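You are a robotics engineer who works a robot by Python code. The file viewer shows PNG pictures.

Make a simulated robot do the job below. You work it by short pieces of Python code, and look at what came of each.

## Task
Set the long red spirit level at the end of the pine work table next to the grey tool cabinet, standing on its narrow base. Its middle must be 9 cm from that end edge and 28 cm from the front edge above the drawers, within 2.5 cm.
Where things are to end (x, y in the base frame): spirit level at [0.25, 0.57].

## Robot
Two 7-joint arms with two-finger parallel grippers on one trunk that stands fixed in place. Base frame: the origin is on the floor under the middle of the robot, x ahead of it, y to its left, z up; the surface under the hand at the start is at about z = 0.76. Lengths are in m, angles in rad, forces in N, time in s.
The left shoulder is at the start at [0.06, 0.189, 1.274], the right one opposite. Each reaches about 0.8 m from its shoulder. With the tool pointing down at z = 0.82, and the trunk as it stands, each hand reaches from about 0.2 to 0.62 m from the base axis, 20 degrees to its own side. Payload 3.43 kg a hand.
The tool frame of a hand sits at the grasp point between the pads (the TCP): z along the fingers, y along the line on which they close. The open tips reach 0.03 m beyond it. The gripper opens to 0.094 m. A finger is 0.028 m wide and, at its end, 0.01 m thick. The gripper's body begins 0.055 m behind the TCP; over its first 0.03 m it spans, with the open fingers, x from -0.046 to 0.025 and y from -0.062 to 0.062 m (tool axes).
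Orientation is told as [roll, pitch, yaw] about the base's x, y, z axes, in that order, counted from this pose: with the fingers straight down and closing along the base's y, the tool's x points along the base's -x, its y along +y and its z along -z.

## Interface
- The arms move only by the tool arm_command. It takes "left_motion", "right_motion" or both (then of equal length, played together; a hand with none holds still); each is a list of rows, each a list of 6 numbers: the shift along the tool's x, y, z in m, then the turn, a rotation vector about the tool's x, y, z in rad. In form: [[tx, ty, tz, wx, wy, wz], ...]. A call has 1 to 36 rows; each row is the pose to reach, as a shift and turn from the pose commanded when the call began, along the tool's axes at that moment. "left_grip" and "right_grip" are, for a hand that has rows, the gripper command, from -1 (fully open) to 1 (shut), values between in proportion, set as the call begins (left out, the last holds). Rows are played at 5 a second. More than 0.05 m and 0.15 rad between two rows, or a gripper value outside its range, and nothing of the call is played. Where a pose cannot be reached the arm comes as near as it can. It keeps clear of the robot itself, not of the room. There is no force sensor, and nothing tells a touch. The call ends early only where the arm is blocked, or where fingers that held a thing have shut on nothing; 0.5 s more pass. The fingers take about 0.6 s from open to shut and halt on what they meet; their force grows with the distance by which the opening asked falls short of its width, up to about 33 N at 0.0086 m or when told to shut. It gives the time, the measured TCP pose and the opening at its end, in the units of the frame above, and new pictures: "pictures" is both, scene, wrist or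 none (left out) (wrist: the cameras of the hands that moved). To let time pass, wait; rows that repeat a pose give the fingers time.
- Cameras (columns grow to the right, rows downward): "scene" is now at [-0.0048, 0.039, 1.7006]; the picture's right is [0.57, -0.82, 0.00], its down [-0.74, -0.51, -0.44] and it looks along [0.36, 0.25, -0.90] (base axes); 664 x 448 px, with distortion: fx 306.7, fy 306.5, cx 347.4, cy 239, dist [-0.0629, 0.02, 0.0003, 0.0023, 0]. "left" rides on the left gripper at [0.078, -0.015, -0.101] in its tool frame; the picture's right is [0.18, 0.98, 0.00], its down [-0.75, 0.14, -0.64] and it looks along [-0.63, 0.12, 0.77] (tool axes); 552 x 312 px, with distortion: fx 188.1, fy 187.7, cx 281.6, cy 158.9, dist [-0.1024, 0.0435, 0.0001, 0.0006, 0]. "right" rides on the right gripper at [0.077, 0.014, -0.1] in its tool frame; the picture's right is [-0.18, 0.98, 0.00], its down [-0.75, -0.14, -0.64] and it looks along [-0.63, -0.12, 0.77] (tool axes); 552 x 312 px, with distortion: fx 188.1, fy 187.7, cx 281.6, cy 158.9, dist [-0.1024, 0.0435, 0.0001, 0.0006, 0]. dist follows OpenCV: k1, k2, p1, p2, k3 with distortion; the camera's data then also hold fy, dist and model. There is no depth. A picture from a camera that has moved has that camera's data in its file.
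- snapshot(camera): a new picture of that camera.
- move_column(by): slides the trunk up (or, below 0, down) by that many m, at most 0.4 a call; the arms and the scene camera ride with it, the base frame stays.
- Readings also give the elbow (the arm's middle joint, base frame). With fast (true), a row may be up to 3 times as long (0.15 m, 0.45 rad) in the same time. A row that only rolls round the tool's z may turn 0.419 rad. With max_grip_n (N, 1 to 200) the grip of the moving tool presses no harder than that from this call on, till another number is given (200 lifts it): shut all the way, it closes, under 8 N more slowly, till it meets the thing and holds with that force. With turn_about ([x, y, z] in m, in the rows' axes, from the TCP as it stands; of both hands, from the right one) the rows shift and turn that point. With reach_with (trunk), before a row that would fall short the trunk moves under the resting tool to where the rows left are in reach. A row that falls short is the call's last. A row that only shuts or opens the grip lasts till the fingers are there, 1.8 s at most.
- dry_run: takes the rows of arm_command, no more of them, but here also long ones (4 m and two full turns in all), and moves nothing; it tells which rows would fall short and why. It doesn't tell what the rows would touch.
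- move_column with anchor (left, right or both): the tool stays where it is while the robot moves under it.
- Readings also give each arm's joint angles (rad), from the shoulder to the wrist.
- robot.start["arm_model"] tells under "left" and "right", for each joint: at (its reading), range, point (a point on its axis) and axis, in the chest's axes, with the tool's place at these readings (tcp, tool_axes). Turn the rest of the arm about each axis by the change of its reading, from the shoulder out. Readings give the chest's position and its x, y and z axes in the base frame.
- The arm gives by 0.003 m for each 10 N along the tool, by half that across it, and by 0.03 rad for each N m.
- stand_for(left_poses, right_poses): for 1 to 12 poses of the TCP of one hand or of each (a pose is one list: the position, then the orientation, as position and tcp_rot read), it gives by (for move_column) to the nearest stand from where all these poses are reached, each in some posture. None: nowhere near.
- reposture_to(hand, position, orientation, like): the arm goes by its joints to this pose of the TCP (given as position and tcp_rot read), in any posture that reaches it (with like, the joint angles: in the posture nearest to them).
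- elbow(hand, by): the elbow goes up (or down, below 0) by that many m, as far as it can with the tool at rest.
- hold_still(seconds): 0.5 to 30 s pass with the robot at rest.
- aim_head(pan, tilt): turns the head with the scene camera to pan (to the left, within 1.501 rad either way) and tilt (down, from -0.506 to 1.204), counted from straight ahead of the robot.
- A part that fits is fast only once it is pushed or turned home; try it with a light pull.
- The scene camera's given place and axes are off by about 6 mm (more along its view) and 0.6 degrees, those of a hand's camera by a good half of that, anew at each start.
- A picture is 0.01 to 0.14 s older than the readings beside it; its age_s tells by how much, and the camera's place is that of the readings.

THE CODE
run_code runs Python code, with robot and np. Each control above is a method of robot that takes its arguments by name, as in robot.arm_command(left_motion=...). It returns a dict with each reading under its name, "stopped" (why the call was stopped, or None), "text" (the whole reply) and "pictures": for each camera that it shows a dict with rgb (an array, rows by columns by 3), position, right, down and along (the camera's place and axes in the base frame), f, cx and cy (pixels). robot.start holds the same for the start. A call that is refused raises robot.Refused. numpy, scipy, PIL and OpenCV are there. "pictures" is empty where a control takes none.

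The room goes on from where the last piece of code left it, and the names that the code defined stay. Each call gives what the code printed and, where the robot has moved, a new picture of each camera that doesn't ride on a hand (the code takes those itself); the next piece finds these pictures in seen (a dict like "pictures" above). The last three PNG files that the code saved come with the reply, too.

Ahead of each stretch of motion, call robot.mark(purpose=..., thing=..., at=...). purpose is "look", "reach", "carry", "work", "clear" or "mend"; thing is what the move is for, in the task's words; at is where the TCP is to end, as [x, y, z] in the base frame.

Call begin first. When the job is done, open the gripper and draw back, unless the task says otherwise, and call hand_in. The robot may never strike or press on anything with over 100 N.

Request:
begin()

```text
The code runs in /workdir/runs/start0.
time_s: 0.0
left_position: [0.2691, 0.3792, 1.0047]
left_tcp_rot: [-0.001, 0.002, -0.001]
left_finger_gap: 0.094
left_joint angles: [0.74, 0.286, 0.792, 1.894, 0.0, 0.169, -0.738]
left_elbow: [0.2065, 0.3223, 1.4707]
right_position: [0.4109, 0.0505, 1.0128]
right_tcp_rot: [-0.002, 0.0, -0.001]
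right_finger_gap: 0.094
right_joint angles: [-0.599, 0.613, 0.576, 1.401, 0.0, 0.552, 0.599]
right_elbow: [0.268, -0.0473, 1.4291]
trunk travel left (down, up): [-0.846, 0.144]
chest position: [0.0024, 0.0027, 1.274]
chest axes: [[1.0, 0.0002, -0.0013], [-0.0002, 1.0, -0.0014], [0.0013, 0.0014, 1.0]]
head pan, tilt: [0.606, 1.119]
at 0 s; pictures: scene
```

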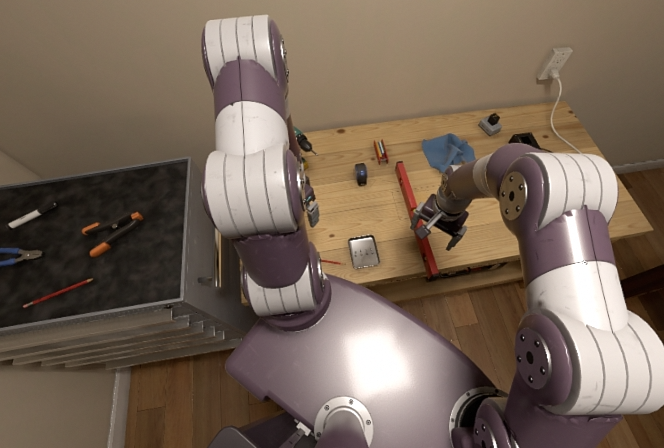

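```python
from PIL import Image
import cv2
print(robot.start.keys())
print(robot.start['arm_model'])
P={}
for c in ['scene','left','right']:
    r=robot.snapshot(camera=c)
    P[c]=r['pictures'][c]
    print(c,{k:v for k,v in P[c].items() if k!='rgb'})
    im=Image.fromarray(P[c]['rgb']); im.resize((im.width*2,im.height*2),Image.LANCZOS).save(c+'.png')
print(r['text'])
```

```text
dict_keys(['stopped', 'text', 'time_s', 'left_position', 'left_tcp_rot', 'left_finger_gap', 'left_joint angles', 'left_elbow', 'right_position', 'right_tcp_rot', 'right_finger_gap', 'right_joint angles', 'right_elbow', 'trunk travel left (down, up)', 'chest position', 'chest axes', 'head pan, tilt', 'pictures', 'arm_model'])
{'left': {'at': [0.73932, 0.28554, 0.79325, 1.89281, -0.00017, 0.16965, -0.73897], 'range': [[-2.25147, 2.25147], [-0.31416, 2.70526], [-0.45379, 1.65806], [0.03491, 2.56563], [-2.86234, 2.86234], [-2.00713, 0.95993], [-3.00197, 3.00197]], 'point': [[0.0585, 0.1872, -0.0993], [0.0583, 0.1871, 0.0007], [0.0912, 0.217, 0.1532], [0.2066, 0.3223, 0.1979], [0.2428, 0.3553, 0.1185], [0.266, 0.3765, -0.0627], [0.2661, 0.3766, -0.1327]], 'axis': [[-0.0013, -0.0014, 1.0], [-0.6738, 0.7389, 0.0001], [-0.6738, 0.7389, 0.0001], [-0.6738, 0.7389, 0.0001], [-0.1263, -0.1153, 0.9853], [-0.6736, 0.7391, 0.0002], [-0.0015, -0.0017, 1.0]], 'slides': [False, False, False, False, False, False, False], 'tcp': [0.2663, 0.3768, -0.2677], 'tool_axes': [[-1.0, -0.0002, -0.0015], [-0.0002, 1.0, 0.0017], [0.0015, 0.0017, -1.0]]}, 'right': {'at': [-0.59865, 0.61313, 0.57631, 1.40063, 0.00017, 0.55117, 0.5983], 'range': [[-2.25147, 2.25147], [-0.31416, 2.70526], [-0.45379, 1.65806], [0.03491, 2.56563], [-2.86234, 2.86234], [-2.00713, 0.95993], [-3.00197, 3.00197]], 'point': [[0.0585, -0.1904, -0.0998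], [0.0583, -0.1906, 0.0002], [0.1336, -0.1393, 0.1302], [0.266, -0.049, 0.1575], [0.3279, -0.0067, 0.1021], [0.4078, 0.0478, -0.0544], [0.4079, 0.0479, -0.1244]], 'axis': [[0.0013, 0.0014, -1.0], [-0.5635, 0.8261, 0.0004], [-0.5635, 0.8261, 0.0004], [-0.5635, 0.8261, 0.0004], [0.4341, 0.2965, -0.8507], [-0.5633, 0.8262, 0.0005], [0.0016, 0.0017, -1.0]], 'slides': [False, False, False, False, False, False, False], 'tcp': [0.4081, 0.0481, -0.2594], 'tool_axes': [[-1.0, -0.0002, -0.0016], [-0.0002, 1.0, 0.0017], [0.0016, 0.0017, -1.0]]}}
scene {'position': array([-0.0048,  0.039 ,  1.7006]), 'right': array([ 5.696e-01, -8.219e-01,  4.000e-04]), 'down': array([-0.7398, -0.513 , -0.4354]), 'along': array([ 0.358 ,  0.2477, -0.9002]), 'f': 306.7, 'cx': 347.4, 'cy': 239.0, 'fy': 306.5, 'dist': array([-0.0629,  0.02  ,  0.0003,  0.0023,  0.    ]), 'model': 'radial', 'age_s': 0.088}
left {'position': array([0.1918, 0.3652, 1.1046]), 'right': array([-1.848e-01,  9.827e-01, -4.000e-04]), 'down': array([0.7535, 0.1419, 0.642 ]), 'along': array([ 0.631 ,  0.1184, -0.7668]), 'f': 188.1, 'cx': 281.6, 'cy': 158.9, 'fy': 187.7, 'dist': array([-1.024e-01,  4.350e-02,  1.000e-04,  6.000e-04,  0.000e+00]), 'model': 'radial', 'age_s': 0.083}
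right {'position': array([0.3333, 0.0649, 1.1137]), 'right': array([ 0.185 ,  0.9828, -0.003 ]), 'down': array([ 0.7544, -0.1401,  0.6413]), 'along': array([ 0.6298, -0.1209, -0.7673]), 'f': 188.1, 'cx': 281.6, 'cy': 158.9, 'fy': 187.7, 'dist': array([-1.024e-01,  4.350e-02,  1.000e-04,  6.000e-04,  0.000e+00]), 'model': 'radial', 'age_s': 0.094}
taken
at 0 s; pictures: scene.png, left.png, right.png
```

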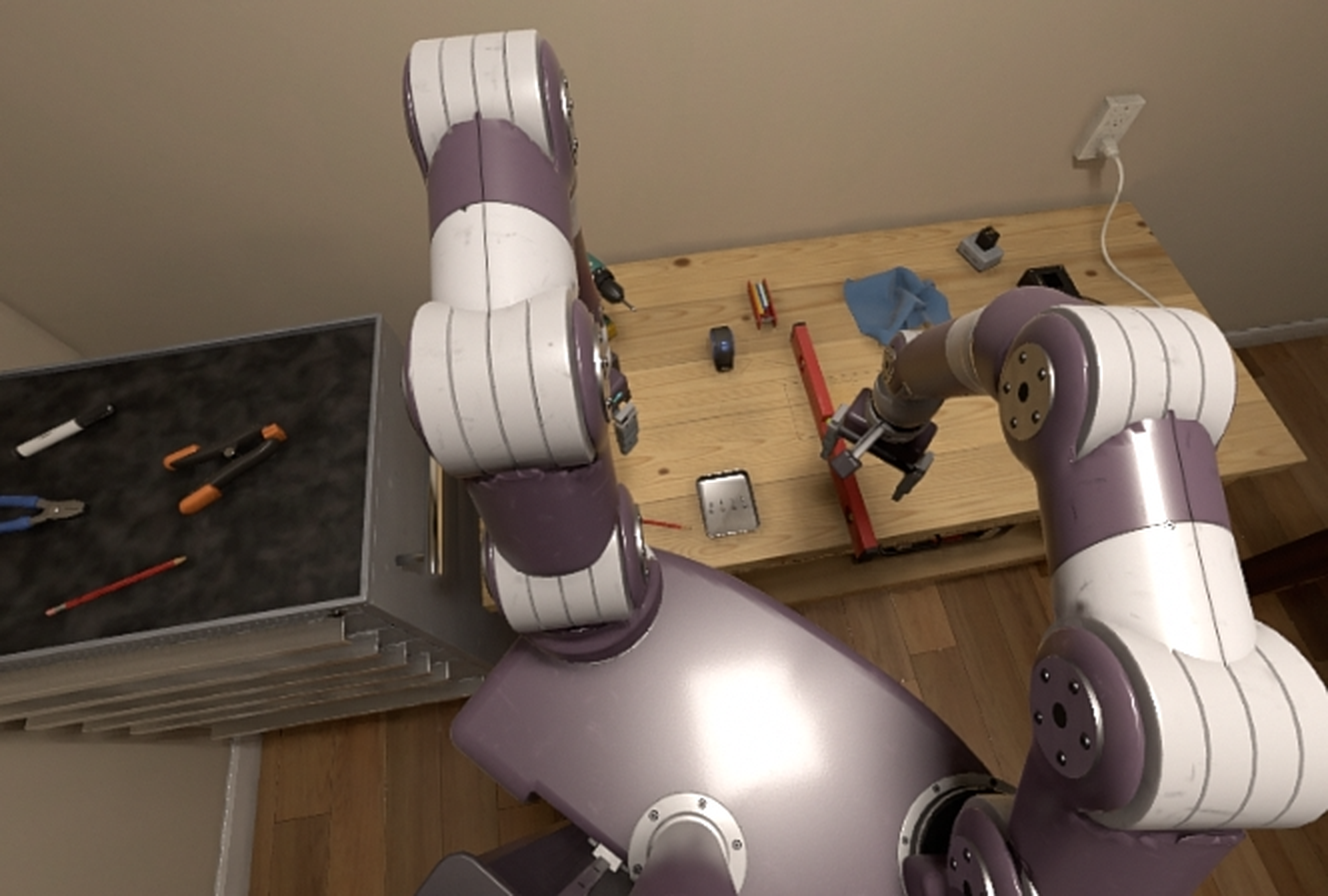

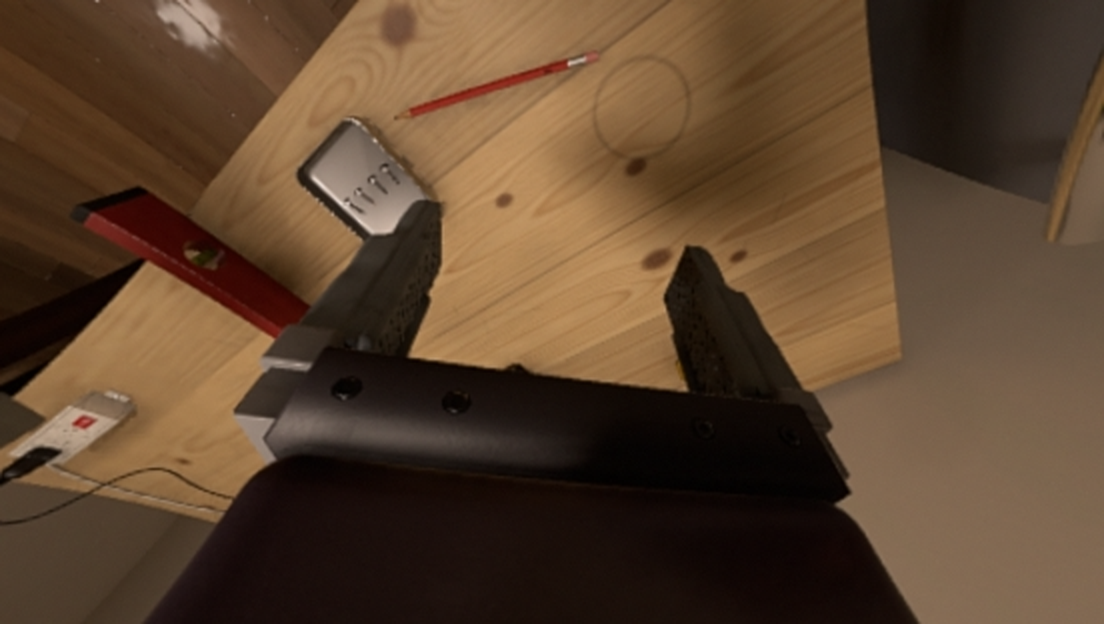

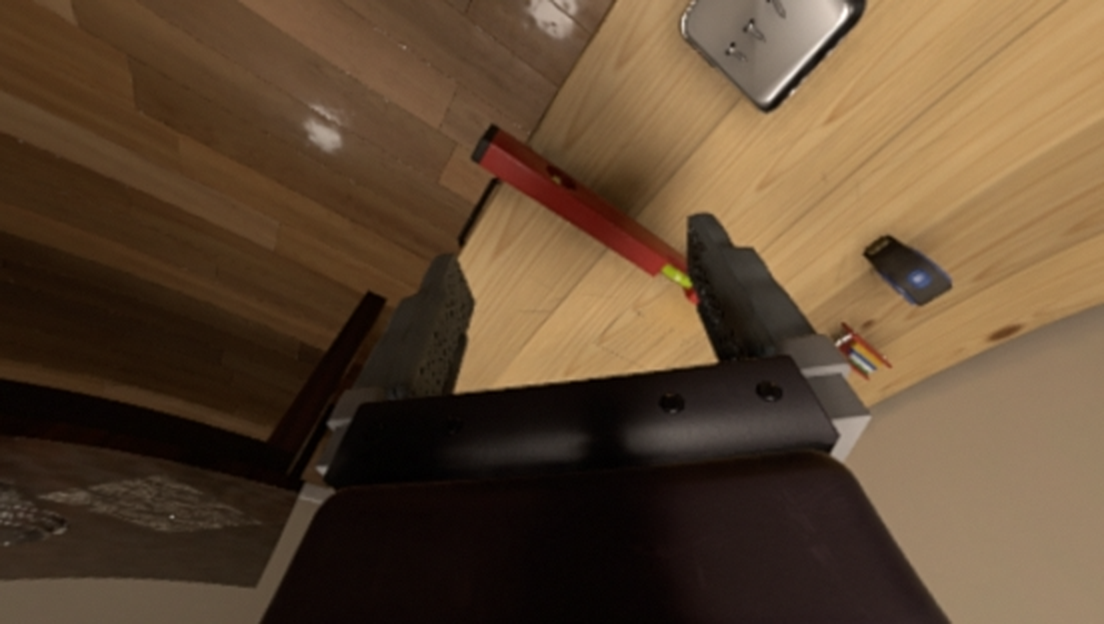

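```python
from scipy.spatial.transform import Rotation as Rot
def K(c): return np.array([[c['f'],0,c['cx']],[0,c['fy'],c['cy']],[0,0,1.]])
def ray(c,u,v):
    p=cv2.undistortPointsIter(np.array([[[u,v]]],float),K(c),np.array(c['dist']),None,None,(3,100,1e-9))[0,0]
    d=p[0]*c['right']+p[1]*c['down']+c['along']; return d/np.linalg.norm(d)
def onz(c,u,v,z):
    d=ray(c,u,v); return c['position']+d*(z-c['position'][2])/d[2]
def proj(c,X):
    X=np.atleast_2d(X)-c['position']; Y=np.stack([X@c['right'],X@c['down'],X@c['along']],1)
    return cv2.projectPoints(Y,np.zeros(3),np.zeros(3),K(c),np.array(c['dist']))[0][:,0]
def tri(*obs):
    A=np.zeros((3,3));b=np.zeros(3)
    for c,u,v in obs:
        d=ray(c,u,v);M=np.eye(3)-np.outer(d,d);A+=M;b+=M@c['position']
    X=np.linalg.solve(A,b)
    return X,[np.round(proj(c,X)[0]-[u,v],1) for c,u,v in obs]
def crop(c,x0,y0,x1,y1,s,name,grid=10):
    im=Image.fromarray(c['rgb'][y0:y1,x0:x1]).resize(((x1-x0)*s,(y1-y0)*s),Image.BICUBIC)
    from PIL import ImageDraw
    d=ImageDraw.Draw(im)
    for x in range((x0//grid+1)*grid,x1,grid):
        X=(x-x0+.5)*s; d.line([X,0,X,8],fill='cyan'); d.text((X+1,8),str(x),fill='cyan')
    for y in range((y0//grid+1)*grid,y1,grid):
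        Y=(y-y0+.5)*s; d.line([0,Y,8,Y],fill='cyan'); d.text((9,Y-4),str(y),fill='cyan')
    im.save(name)
np.set_printoptions(precision=4,suppress=True)
crop(P['scene'],340,130,480,290,6,'a.png')
crop(P['right'],220,40,370,170,6,'b.png')
crop(P['left'],20,50,230,190,5,'c.png')
```

```text
at 0 s; pictures: a.png, b.png, c.png
```

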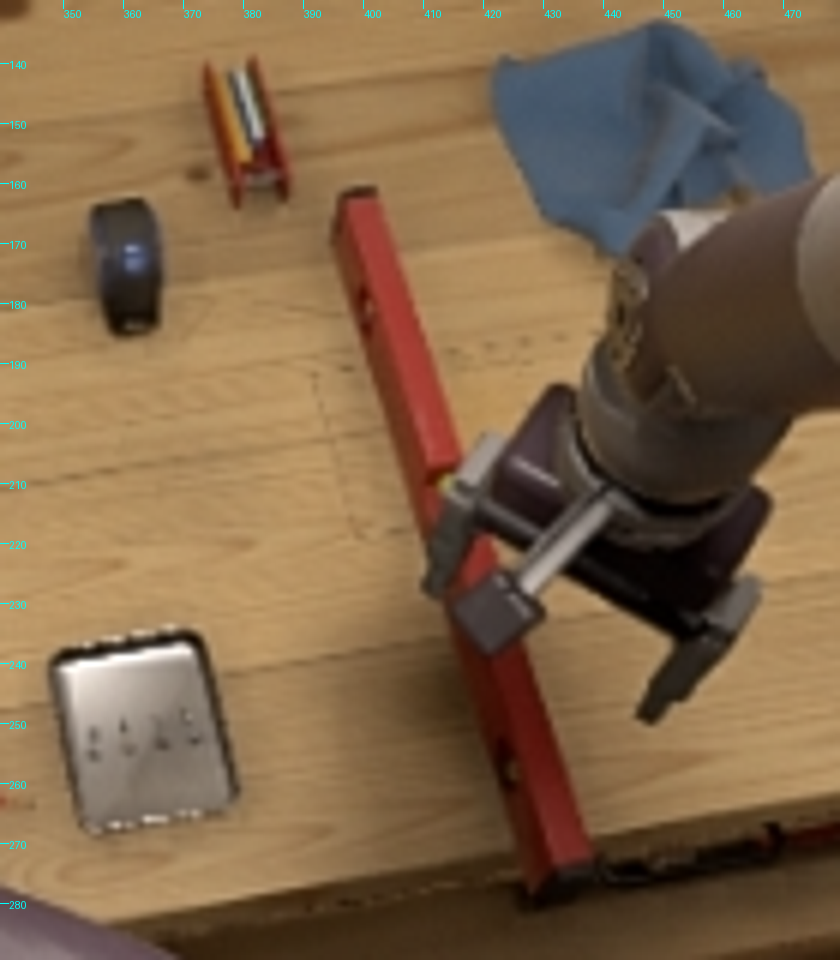

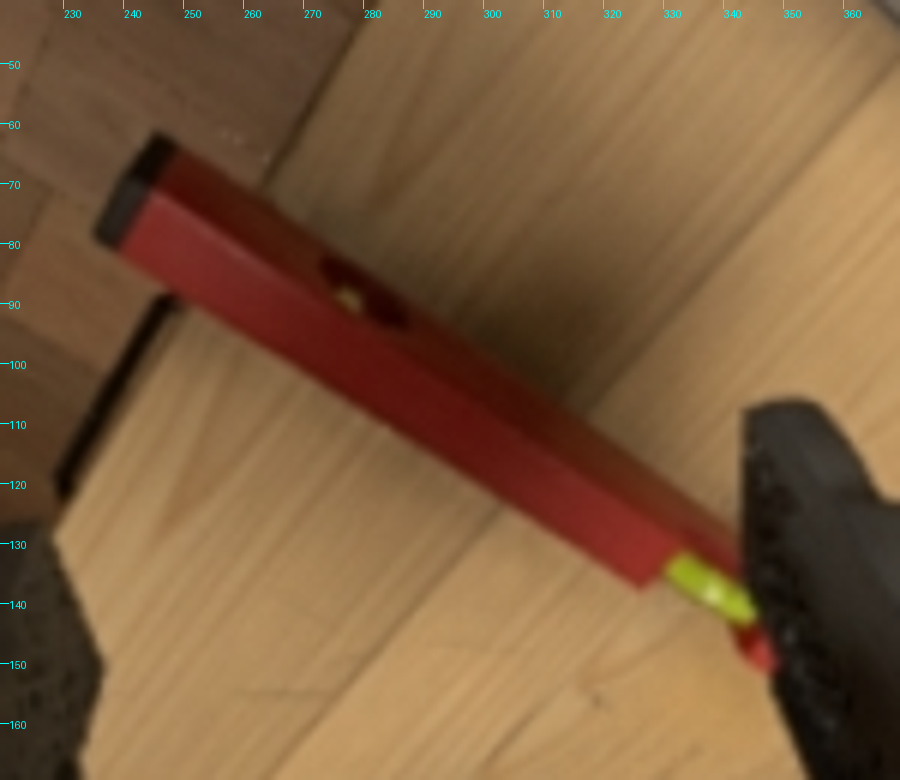

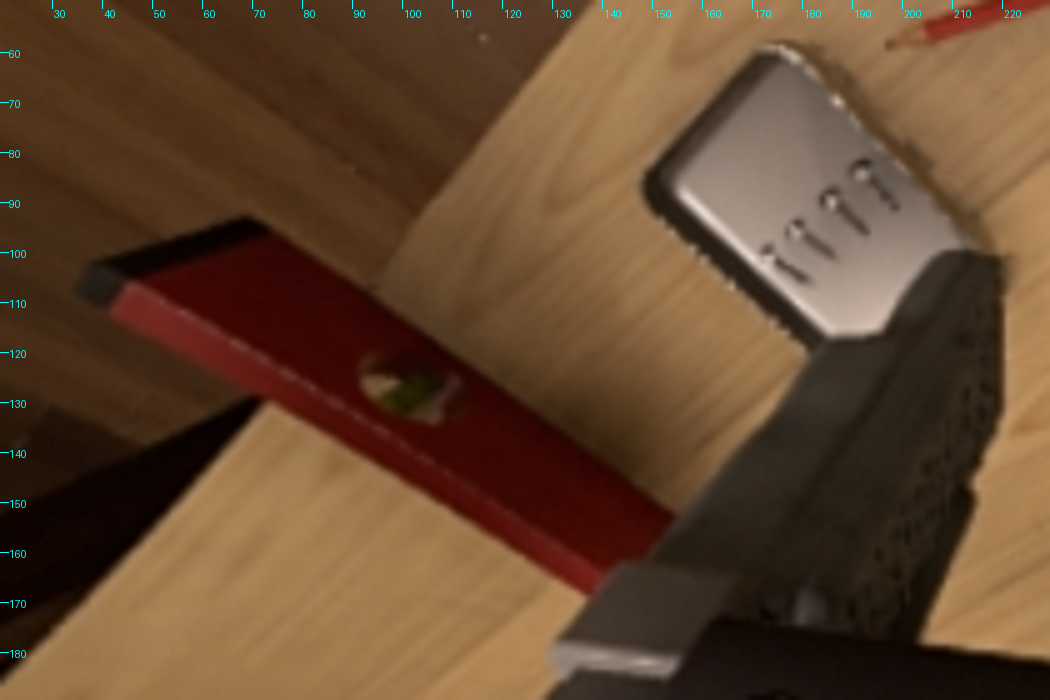

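```python
S,L,Rr=P['scene'],P['left'],P['right']
print('near top left (red/black)',tri((S,432,274),(L,45.5,106),(Rr,244.5,70.5)))
print('near top right',tri((S,438,272.5),(L,41.5,112),(Rr,239,81)))
print('near bottom left',tri((S,426.5,278.5),(L,73.5,95.5),(Rr,249.5,63.5)))
print('hole',tri((S,424.5,257.5),(L,101.5,127),(Rr,280,88)))
print('pencil tip',tri((S,345,263.5),(L,197,58.5)))
print('knot',tri((S,331.5,235.5),(L,252,100)))
print('tape',tri((S,361,174),(Rr,459,139)))
for z in [0.81,0.815,0.82]:
    print(z,'far top',onz(S,396.3,161,z),onz(S,402,160.5,z),'near',onz(S,432.3,275.5,z),onz(S,438.5,274.5,z),onz(Rr,235,79,z),onz(Rr,241,68.5,z),'vial',onz(Rr,338,138,z-.005),onz(Rr,326.5,137.5,z))
z=.76
print('front edge')
for c,u,v in [(S,360,282.5),(S,420,273),(S,470,264),(S,652,231),(S,620,237),(L,139,50),(L,96,104),(L,70,131),(L,22,183),(Rr,280,40),(Rr,264,70),(Rr,229,128)]: print(onz(c,u,v,z))
print('end edge')
for c,u,v in [(L,432.5,0),(L,441,75),(L,450.5,178.5),(S,241.5,302)]: print(onz(c,u,v,z))
print('back edge')
for c,u,v in [(L,450.5,178.5),(L,408,195),(S,310,131),(S,565,101),(Rr,551,152),(Rr,440,203)]: print(onz(c,u,v,z))
print('target px',proj(L,[.25,.57,.76]),proj(S,[.25,.57,.76]))
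for n,c,u,v in [('pencil',L,197,58.5),('pencil',L,299,28),('drill',S,316,154),('drill',S,297,133),('yellow',S,305,165),('yellow',L,340,185),('x',L,258,184),('tray',S,364,251),('tape',S,361,176)]: print(n,onz(c,u,v,z))
crop(S,180,100,350,320,5,'a.png')
crop(L,240,100,470,230,5,'b.png')
```

```text
near top left (red/black) (array([ 0.3931, -0.0009,  0.8181]), [array([0.8, 1.3]), array([1.5, 3.2]), array([ 1.7, -2.4])])
near top right (array([ 0.4067, -0.0136,  0.8188]), [array([0.7, 1.5]), array([1.2, 3.3]), array([ 1.7, -2. ])])
near bottom left (array([0.3912, 0.0024, 0.773 ]), [array([1.5, 1.4]), array([1.5, 3.6]), array([ 2.4, -3.7])])
hole (array([0.4384, 0.0441, 0.7942]), [array([0.6, 1.6]), array([0.9, 2.6]), array([ 1.6, -1.4])])
pencil tip (array([0.2781, 0.2465, 0.7905]), [array([-0.7,  0.9]), array([-0.2,  2.3])])
knot (array([0.3326, 0.3387, 0.7912]), [array([-0.6,  1.3]), array([0. , 2.7])])
tape (array([0.6073, 0.399 , 0.7924]), [array([ 0.7, -0.7]), array([ 0.5, -1.6])])
0.81 far top [0.716  0.3183 0.81  ] [0.7302 0.3022 0.81  ] near [ 0.3953 -0.0002  0.81  ] [ 0.409  -0.0145  0.81  ] [ 0.407  -0.0249  0.81  ] [ 0.3936 -0.0107  0.81  ] vial [0.5541 0.1356 0.805 ] [0.5453 0.1123 0.81  ]
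0.815 far top [0.712  0.3168 0.815 ] [0.7261 0.3007 0.815 ] near [ 0.3931 -0.      0.815 ] [ 0.4067 -0.0142  0.815 ] [ 0.4058 -0.0234  0.815 ] [ 0.3927 -0.0094  0.815 ] vial [0.5505 0.1344 0.81  ] [0.5419 0.1115 0.815 ]
0.82 far top [0.7079 0.3152 0.82  ] [0.7219 0.2993 0.82  ] near [0.3908 0.0002 0.82  ] [ 0.4044 -0.0139  0.82  ] [ 0.4046 -0.0219  0.82  ] [ 0.3917 -0.0082  0.82  ] vial [0.5469 0.1333 0.815 ] [0.5384 0.1107 0.82  ]
front edge
[0.2653 0.1769 0.76  ]
[0.4026 0.0346 0.76  ]
[ 0.5244 -0.087   0.76  ]
[ 1.0185 -0.5818  0.76  ]
[ 0.925  -0.4894  0.76  ]
[0.2851 0.1392 0.76  ]
[0.4023 0.023  0.76  ]
[ 0.4828 -0.0633  0.76  ]
[ 0.6942 -0.2727  0.76  ]
[0.3726 0.0537 0.76  ]
[0.4142 0.0166 0.76  ]
[ 0.5164 -0.0872  0.76  ]
end edge
[0.1404 0.5768 0.76  ]
[0.2262 0.6657 0.76  ]
[0.4584 0.894  0.76  ]
[0.     0.4457 0.76  ]
back edge
[0.4584 0.894  0.76  ]
[0.5441 0.8161 0.76  ]
[0.6903 0.7099 0.76  ]
[ 1.5057 -0.116   0.76  ]
[0.7205 0.6507 0.76  ]
[0.902  0.4815 0.76  ]
target px [[387.2252  76.9565]] [[264.3108 224.3741]]
pencil [0.2827 0.2357 0.76  ]
pencil [0.2097 0.3958 0.76  ]
drill [0.6059 0.6135 0.76  ]
drill [0.6511 0.7476 0.76  ]
yellow [0.5378 0.6151 0.76  ]
yellow [0.5376 0.5927 0.76  ]
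x [0.5743 0.3721 0.76  ]
tray [0.3642 0.2268 0.76  ]
tape [0.617  0.4069 0.76  ]
at 0 s; pictures: a.png, b.png
```

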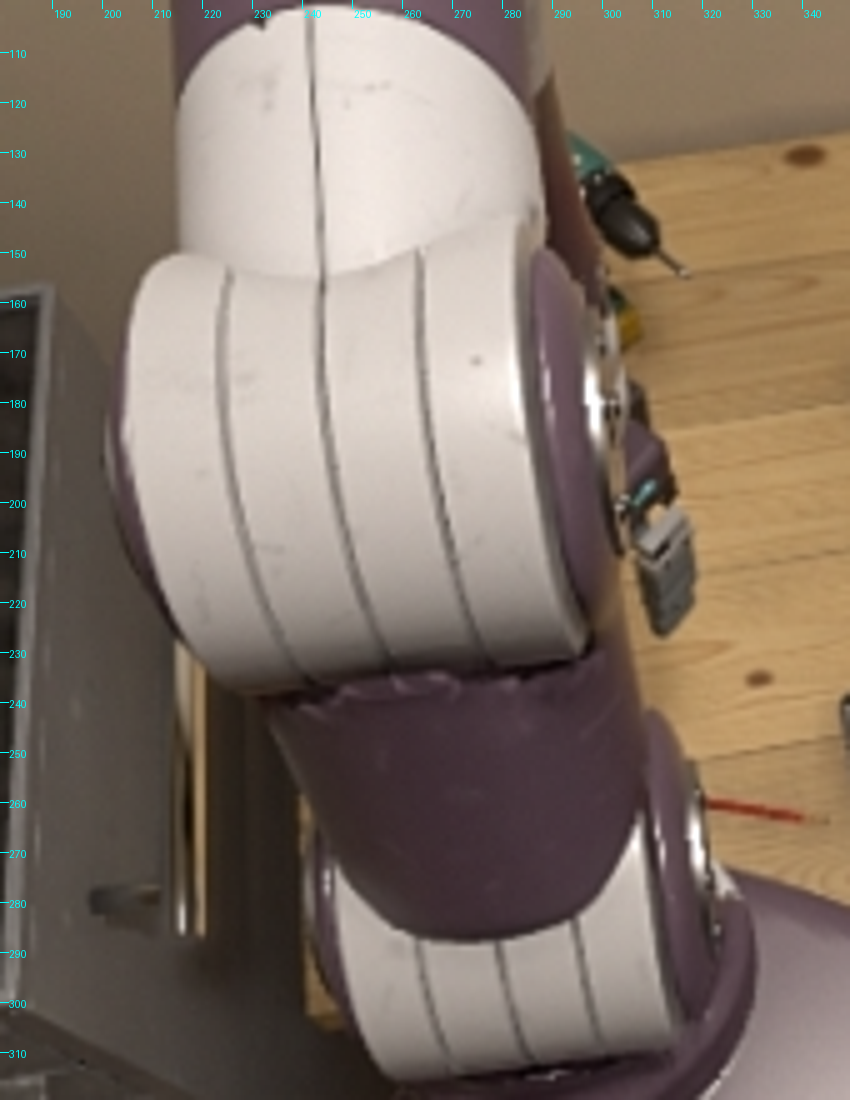

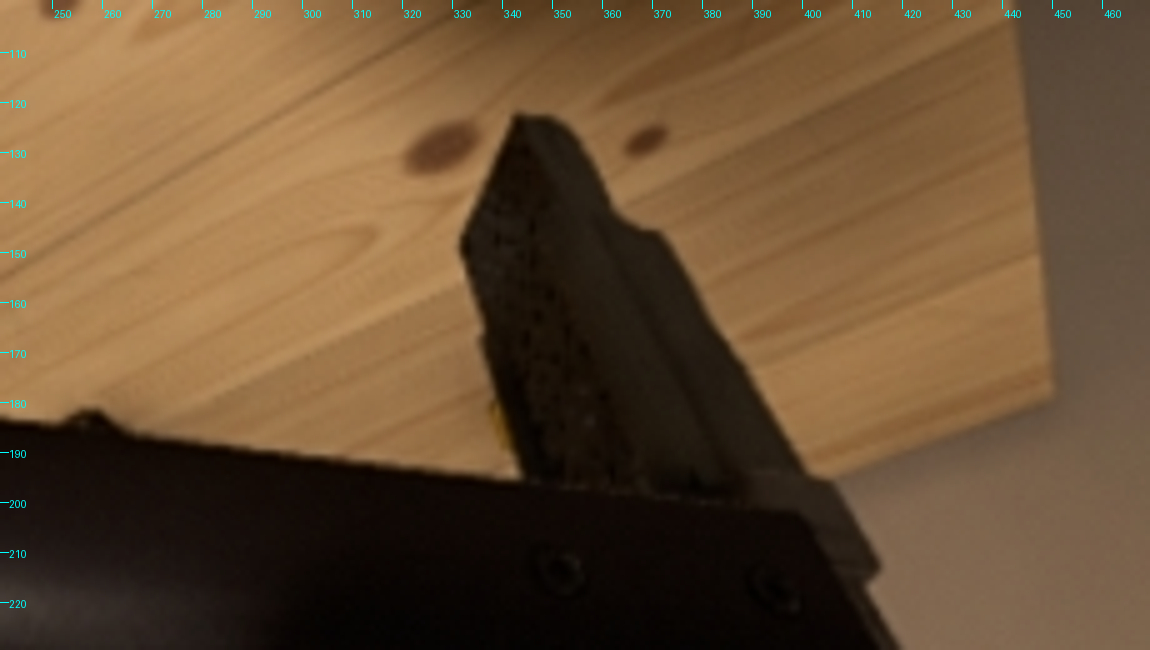

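```python
Rref=np.diag([-1.,1,-1])
def RM(rpy): return Rot.from_euler('xyz',rpy).as_matrix()@Rref
def rows(p0,R0,poses):
    return [list(map(float,np.r_[R0.T@(np.array(p)-p0),Rot.from_matrix(R0.T@R).as_rotvec()])) for p,R in poses]
st=robot.start
cmd={h:(np.array(st[h+'_position']),RM(st[h+'_tcp_rot'])) for h in ['left','right']}
Y=np.pi/4
Rg=RM([0,0,Y])
print(robot.stand_for(left_poses=[[.558,.148,.92,0,0,Y],[.558,.148,.80,0,0,Y],[.25,.57,.80,0,0,Y],[.25,.57,.92,0,0,Y]])['text'])
print(robot.dry_run(left_motion=rows(*cmd['left'],[([.45,.27,.97],RM([0,0,.5])),([.558,.148,.91],Rg),([.558,.148,.80],Rg),([.558,.148,.90],Rg),([.35,.3,.90],Rg),([.2,.5,.88],Rg),([.25,.57,.80],Rg)]))['text'])
def fk(h,q,chest=None):
    m=st['arm_model'][h]; pts=[np.array(p) for p in m['point']]+[np.array(m['tcp'])]; ax=[np.array(a) for a in m['axis']]
    for i in range(7):
        R=Rot.from_rotvec(ax[i]/np.linalg.norm(ax[i])*(q[i]-m['at'][i])).as_matrix()
        for j in range(i+1,8):
            pts[j]=pts[i]+R@(pts[j]-pts[i])
            if j<7: ax[j]=R@ax[j]
    return np.array(pts)+np.array(st['chest position'])
print(fk('right',st['right_joint angles']))
```

```text
by: -0.2
every row is in reach
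[[ 0.0609 -0.1877  1.1742]
 [ 0.0607 -0.1879  1.2742]
 [ 0.136  -0.1366  1.4042]
 [ 0.2683 -0.0462  1.4316]
 [ 0.3302 -0.0039  1.3762]
 [ 0.4101  0.0506  1.2197]
 [ 0.4102  0.0507  1.1497]
 [ 0.4103  0.0508  1.0147]]
at 0 s; pictures: scene
```

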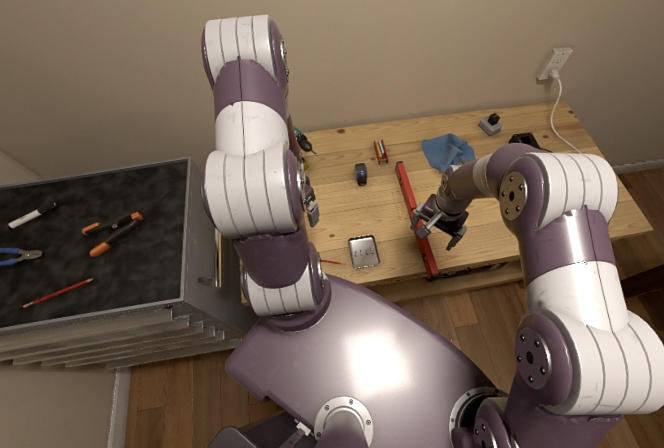

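```python
for p in [[.558,.148,.92],[.558,.148,.80],[.25,.57,.80],[.25,.57,.92],[.4,.3,.9]]:
    print(p,robot.stand_for(left_poses=[p+[0,0,Y]])['text'])
print(robot.dry_run(left_motion=rows(*cmd['left'],[([.45,.27,.97],RM([0,0,.5])),([.558,.12,.91],Rg),([.558,.10,.91],Rg),([.558,.08,.91],Rg),([.558,.05,.91],Rg)]))['text'])
print(robot.dry_run(left_motion=rows(*cmd['left'],[([.45,.27,.97],RM([0,0,.5])),([.558,.148,.80],Rg),([.58,.148,.80],Rg),([.60,.148,.80],Rg),([.62,.148,.80],Rg)]))['text'])
crop(S,0,130,260,380,4,'a.png',20)
crop(L,400,0,552,200,5,'b.png')
```

```text
[0.558, 0.148, 0.92] by: -0.1
[0.558, 0.148, 0.8] by: -0.2
[0.25, 0.57, 0.8] by: -0.1
[0.25, 0.57, 0.92] by: 0.0
[0.4, 0.3, 0.9] by: 0.0
left hand would fall short: row 4, 5 (row 4: the arm would meet the other arm; short by 0.007 m and 0.0 rad; the last pose is in reach with the trunk moved by -0.1 m; with reach_with the robot looks for a place from which the rows are in reach)
left hand would fall short: row 4, 5 (row 4: joint 6 at its end (1 is at the shoulder); short by 0.011 m and 0.0 rad; the last pose is in reach with the trunk moved by -0.1 m; with reach_with the robot looks for a place from which the rows are in reach)
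at 0 s; pictures: scene, a.png, b.png
```

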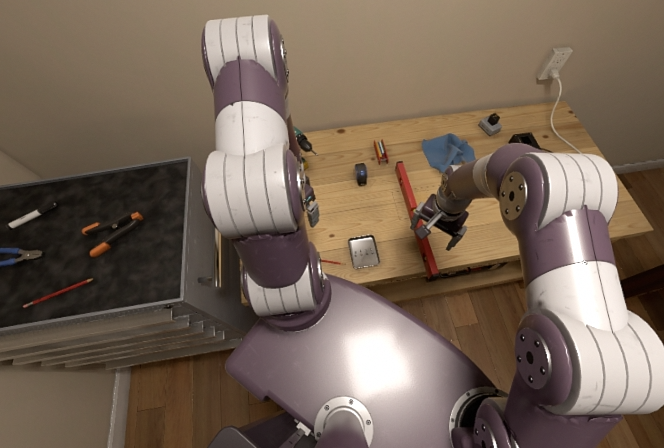

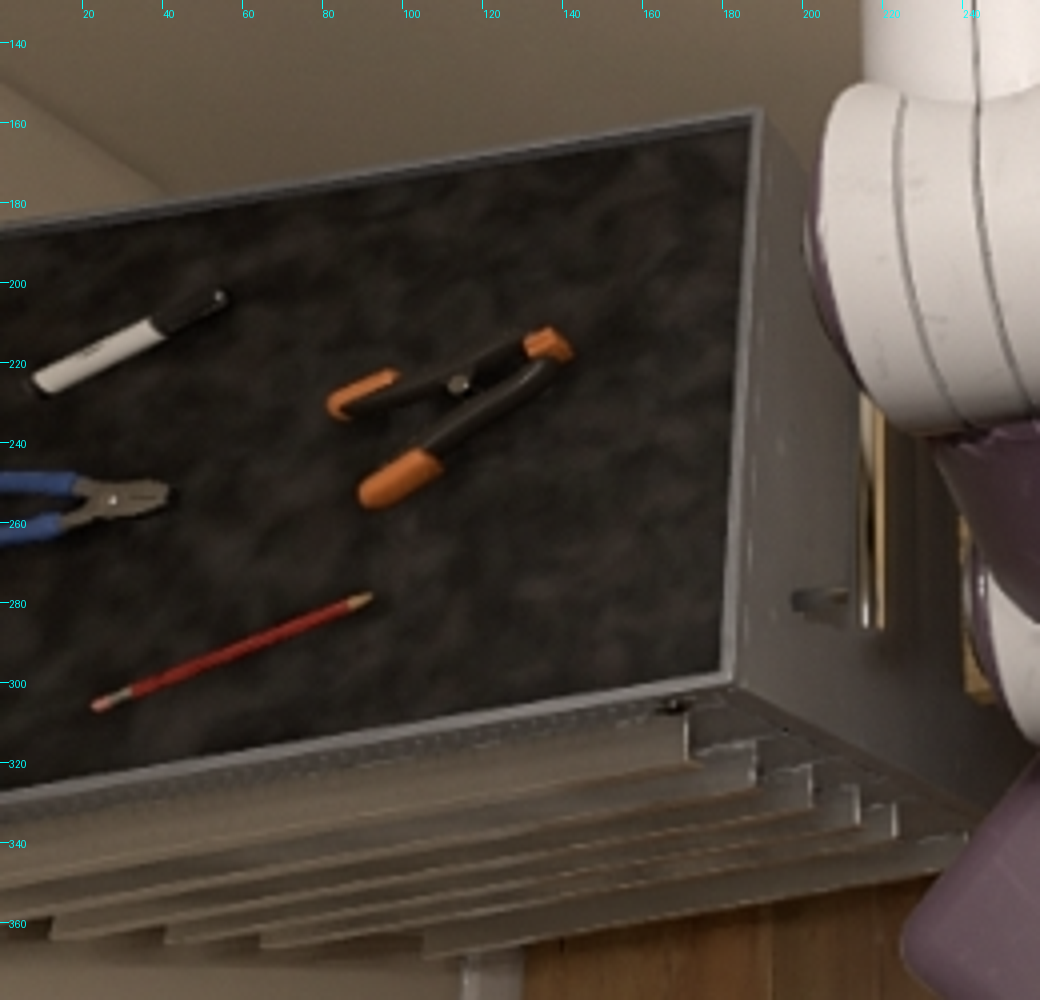

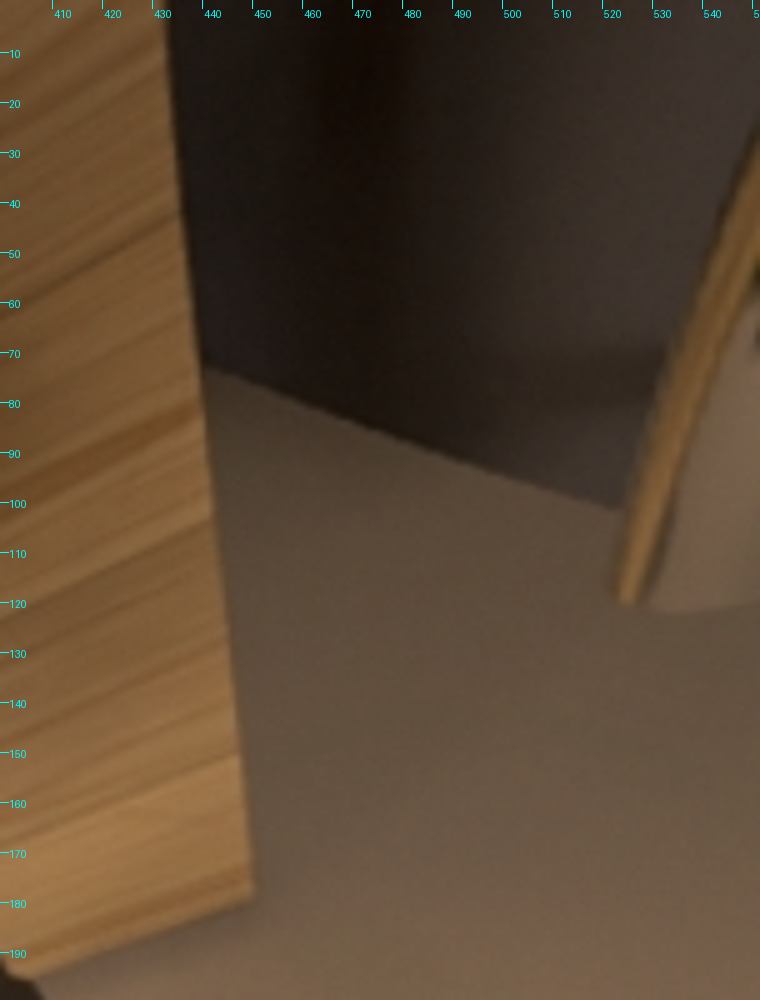

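```python
ed=np.array([1,1,0])/2**.5; es=np.array([1,-1,0])/2**.5
def sd(p): return np.array([p@es+.44/2**.5,p@ed-.43/2**.5,p[2]])
def xy(s,d,z): return (s-.44/2**.5)*es+(d+.43/2**.5)*ed+np.array([0,0,z])
for z in [.85,.9,.95,1.0]: print('handle',z,sd(onz(S,220.5,284,z)),sd(onz(L,522,119,z)),'cab',sd(onz(S,183,300,z)),sd(onz(S,190,157,z)))
from scipy.interpolate import PchipInterpolator, CubicSpline
from scipy.spatial.transform import Slerp
def bez(ctrl,n,ease=True):
    ctrl=np.array(ctrl,float); from math import comb
    t=np.linspace(0,1,600)[:,None]; m=len(ctrl)-1
    B=sum(comb(m,i)*t**i*(1-t)**(m-i)*ctrl[i] for i in range(m+1))
    return resample(B,n)
def resample(B,n):
    s=np.r_[0,np.cumsum(np.linalg.norm(np.diff(B,axis=0),axis=1))]
    k=np.arange(n)+.5; v=np.minimum(1,np.minimum(k,n-k)/min(3.5,n/2)); u=np.cumsum(v)/v.sum()
    return np.stack([np.interp(u*s[-1],s,B[:,i]) for i in range(3)],1),u
def plan(h,pts,u,R1,turn_end=1.):
    p0,R0=cmd[h]; sl=Slerp([0,1],Rot.from_matrix([R0,R1]))
    return rows(p0,R0,[(p,sl(min(1,x/turn_end)).as_matrix()) for p,x in zip(pts,u)])
def go(h,pts,u,R1,turn_end=1.,**kw):
    r=robot.arm_command(**{h+'_motion':plan(h,pts,u,R1,turn_end)},**kw)
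    cmd[h]=(np.array(pts[-1]),R1); print(r['text']); return r
p0=cmd['left'][0]; hov=np.array([.556,.146,.89])
pts,u=bez([p0,[.40,.27,1.0],[.54,.165,.97],hov],13)
d=robot.dry_run(left_motion=plan('left',pts,u,Rg,.85))['text']; print(d)
if 'every row' in d:
    robot.mark(purpose='reach',thing='long red spirit level',at=[.556,.146,.803])
    r=go('left',pts,u,Rg,.85,left_grip=-0.5,pictures='both')
    L1,S1=r['pictures']['left'],r['pictures']['scene']
    crop(L1,0,0,552,312,2,'a.png',20); crop(S1,200,80,420,320,5,'b.png')
```

```text
handle 0.85 [-0.0363  0.0475  0.85  ] [-0.0444  0.409   0.85  ] cab [-0.1451  0.0178  0.85  ] [-0.1503  0.5526  0.85  ]
handle 0.9 [-0.0177  0.0282  0.9   ] [0.0013 0.3463 0.9   ] cab [-0.1201  0.0003  0.9   ] [-0.125   0.5036  0.9   ]
handle 0.95 [0.0009 0.009  0.95  ] [0.0471 0.2836 0.95  ] cab [-0.0951 -0.0172  0.95  ] [-0.0997  0.4547  0.95  ]
handle 1.0 [ 0.0195 -0.0103  1.    ] [0.0928 0.2209 1.    ] cab [-0.0701 -0.0347  1.    ] [-0.0744  0.4058  1.    ]
every row is in reach
time_s: 3.6
left_position: [0.5564, 0.1462, 0.8909]
left_tcp_rot: [-0.003, -0.003, 0.784]
left_finger_gap: 0.0708
left_joint angles: [-0.089, 1.199, 0.389, 0.916, -0.002, 0.632, 0.874]
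left_elbow: [0.3645, 0.1609, 1.2926]
right_position: [0.4109, 0.0501, 1.013]
right_tcp_rot: [-0.002, 0.0, -0.001]
right_finger_gap: 0.094
right_joint angles: [-0.602, 0.611, 0.576, 1.403, -0.002, 0.552, 0.602]
right_elbow: [0.2647, -0.0474, 1.433]
left joints allow a turn about the tool's z of: [3.84, -2.094]
trunk travel left (down, up): [-0.846, 0.144]
chest position: [0.0031, 0.0005, 1.273]
chest axes: [[1.0, 0.0, -0.0023], [0.0, 1.0, -0.0006], [0.0023, 0.0006, 1.0]]
head pan, tilt: [0.606, 1.119]
at 4 s; pictures: scene, a.png, b.png
```

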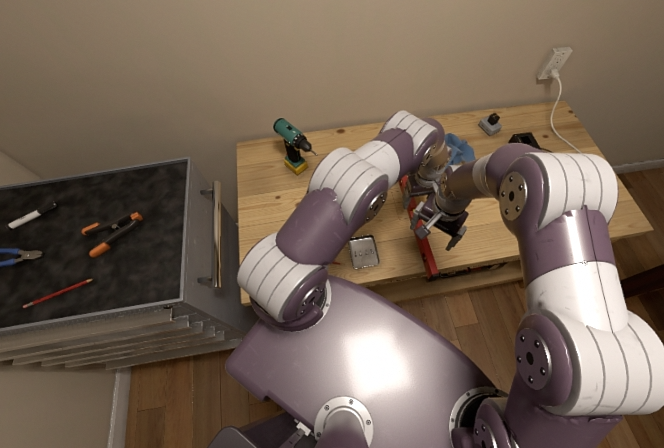

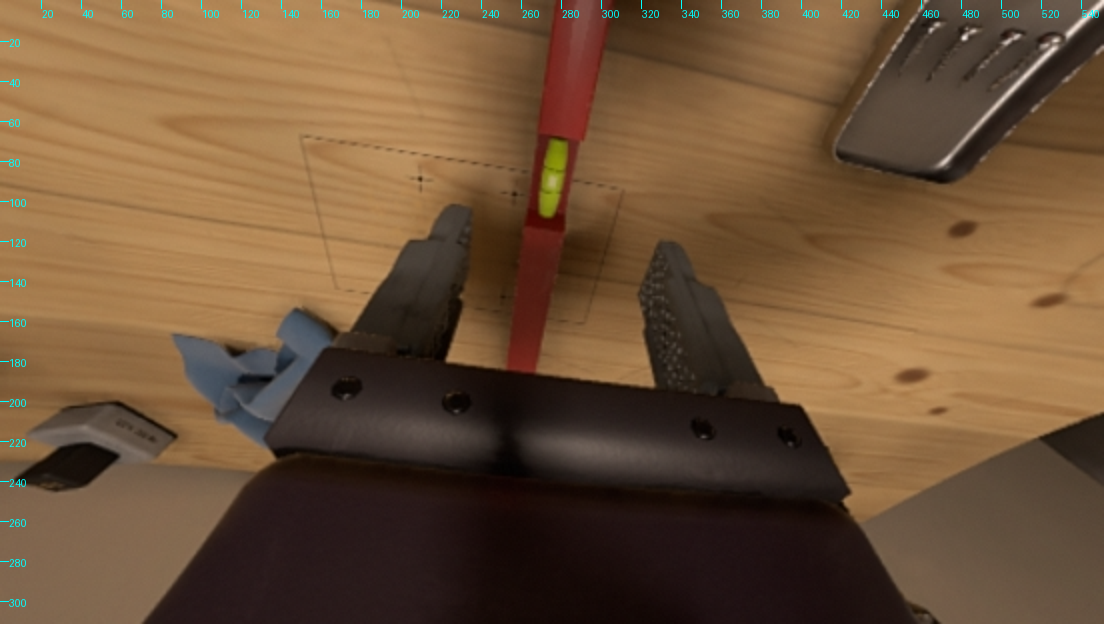

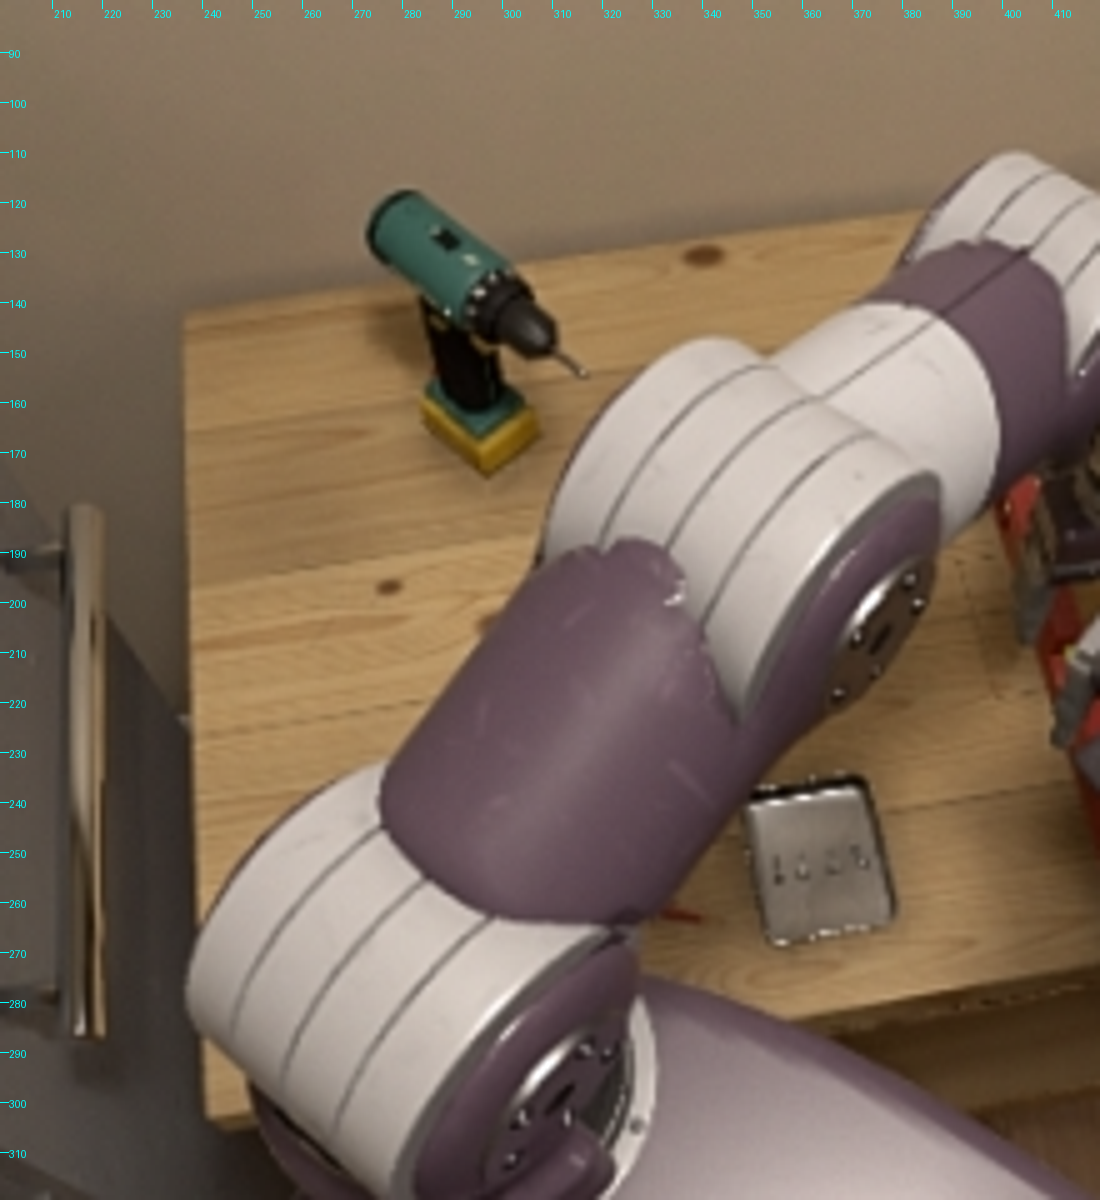

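```python
L1=robot.snapshot(camera='left')['pictures']['left']; R1=robot.snapshot(camera='right')['pictures']['right']; S1=robot.snapshot(camera='scene')['pictures']['scene']
def blob(c,u,v,w):
    g=c['rgb'].astype(float)[...,1]; u=int(round(u));v=int(round(v))
    a=g[v-w:v+w+1,u-w:u+w+1]; t=(np.median(a)+a.min())/2; m=np.clip(t-a,0,None)>0
    yy,xx=np.nonzero(m); return (c,u-w+xx.mean(),v-w+yy.mean())
kn=[[blob(L,252,100,9),blob(L1,480.5,114,13),blob(S,331.5,235.5,5)],
    [blob(L,328,129,12),blob(L1,456,187.5,13)],
    [blob(L,369,128,7),blob(L1,469,205,8),blob(S1,277,197,4)],
    [blob(L,318,83,9),blob(L1,524,150,13)]]
for k in kn:
    print([(round(a[1],1),round(a[2],1)) for a in k],tri(*k[:2]), tri(*k)[0])
print('vial',tri((L1,275.5,89.5),(Rr,338,138)))
print('notch near right corner',tri((L1,268,66),(Rr,326.5,137.5)))
print('corner back',tri((S1,236.3,143),(L,450.5,178.5)))
print('handle far end',tri((S1,217,182),(L,526,120)), sd(tri((S1,217,182),(L,526,120))[0]))
crop(L1,230,0,330,190,6,'a.png'); crop(R1,150,0,500,220,3,'b.png',20)
```

```text
[(np.float64(251.6), np.float64(99.8)), (np.float64(480.8), np.float64(114.1)), (np.float64(331.1), np.float64(235.2))] (array([0.3429, 0.3344, 0.7559]), [array([0., 0.]), array([-0. , -0.1])]) [0.3438 0.3401 0.7595]
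[(np.float64(335.6), np.float64(134.2)), (np.float64(455.4), np.float64(187.6))] (array([0.3812, 0.5175, 0.7535]), [array([-1.4, -3.3]), array([-1.1,  3.6])]) [0.3812 0.5175 0.7535]
[(np.float64(368.9), np.float64(127.6)), (np.float64(468.5), np.float64(205.0)), (np.float64(277.4), np.float64(196.9))] (array([0.3578, 0.5893, 0.7545]), [array([0. , 0.1]), array([-0. , -0.1])]) [0.3599 0.5975 0.7546]
[(np.float64(318.1), np.float64(82.7)), (np.float64(524.6), np.float64(149.9))] (array([0.2872, 0.4509, 0.7556]), [array([-0., -0.]), array([-0.1,  0. ])]) [0.2872 0.4509 0.7556]
vial (array([0.5553, 0.1342, 0.8025]), [array([0.9, 1.7]), array([-1. , -0.1])])
notch near right corner (array([0.5467, 0.1108, 0.8078]), [array([1.2, 1.7]), array([-0.9,  0.1])])
corner back (array([0.4918, 0.9607, 0.7166]), [array([ 0., -0.]), array([ 0., -0.])])
handle far end (array([0.2561, 0.7669, 0.8482]), [array([-0.3,  0.6]), array([-1.1,  1.4])]) [-0.0501  0.4193  0.8482]
at 4 s; pictures: a.png, b.png
```

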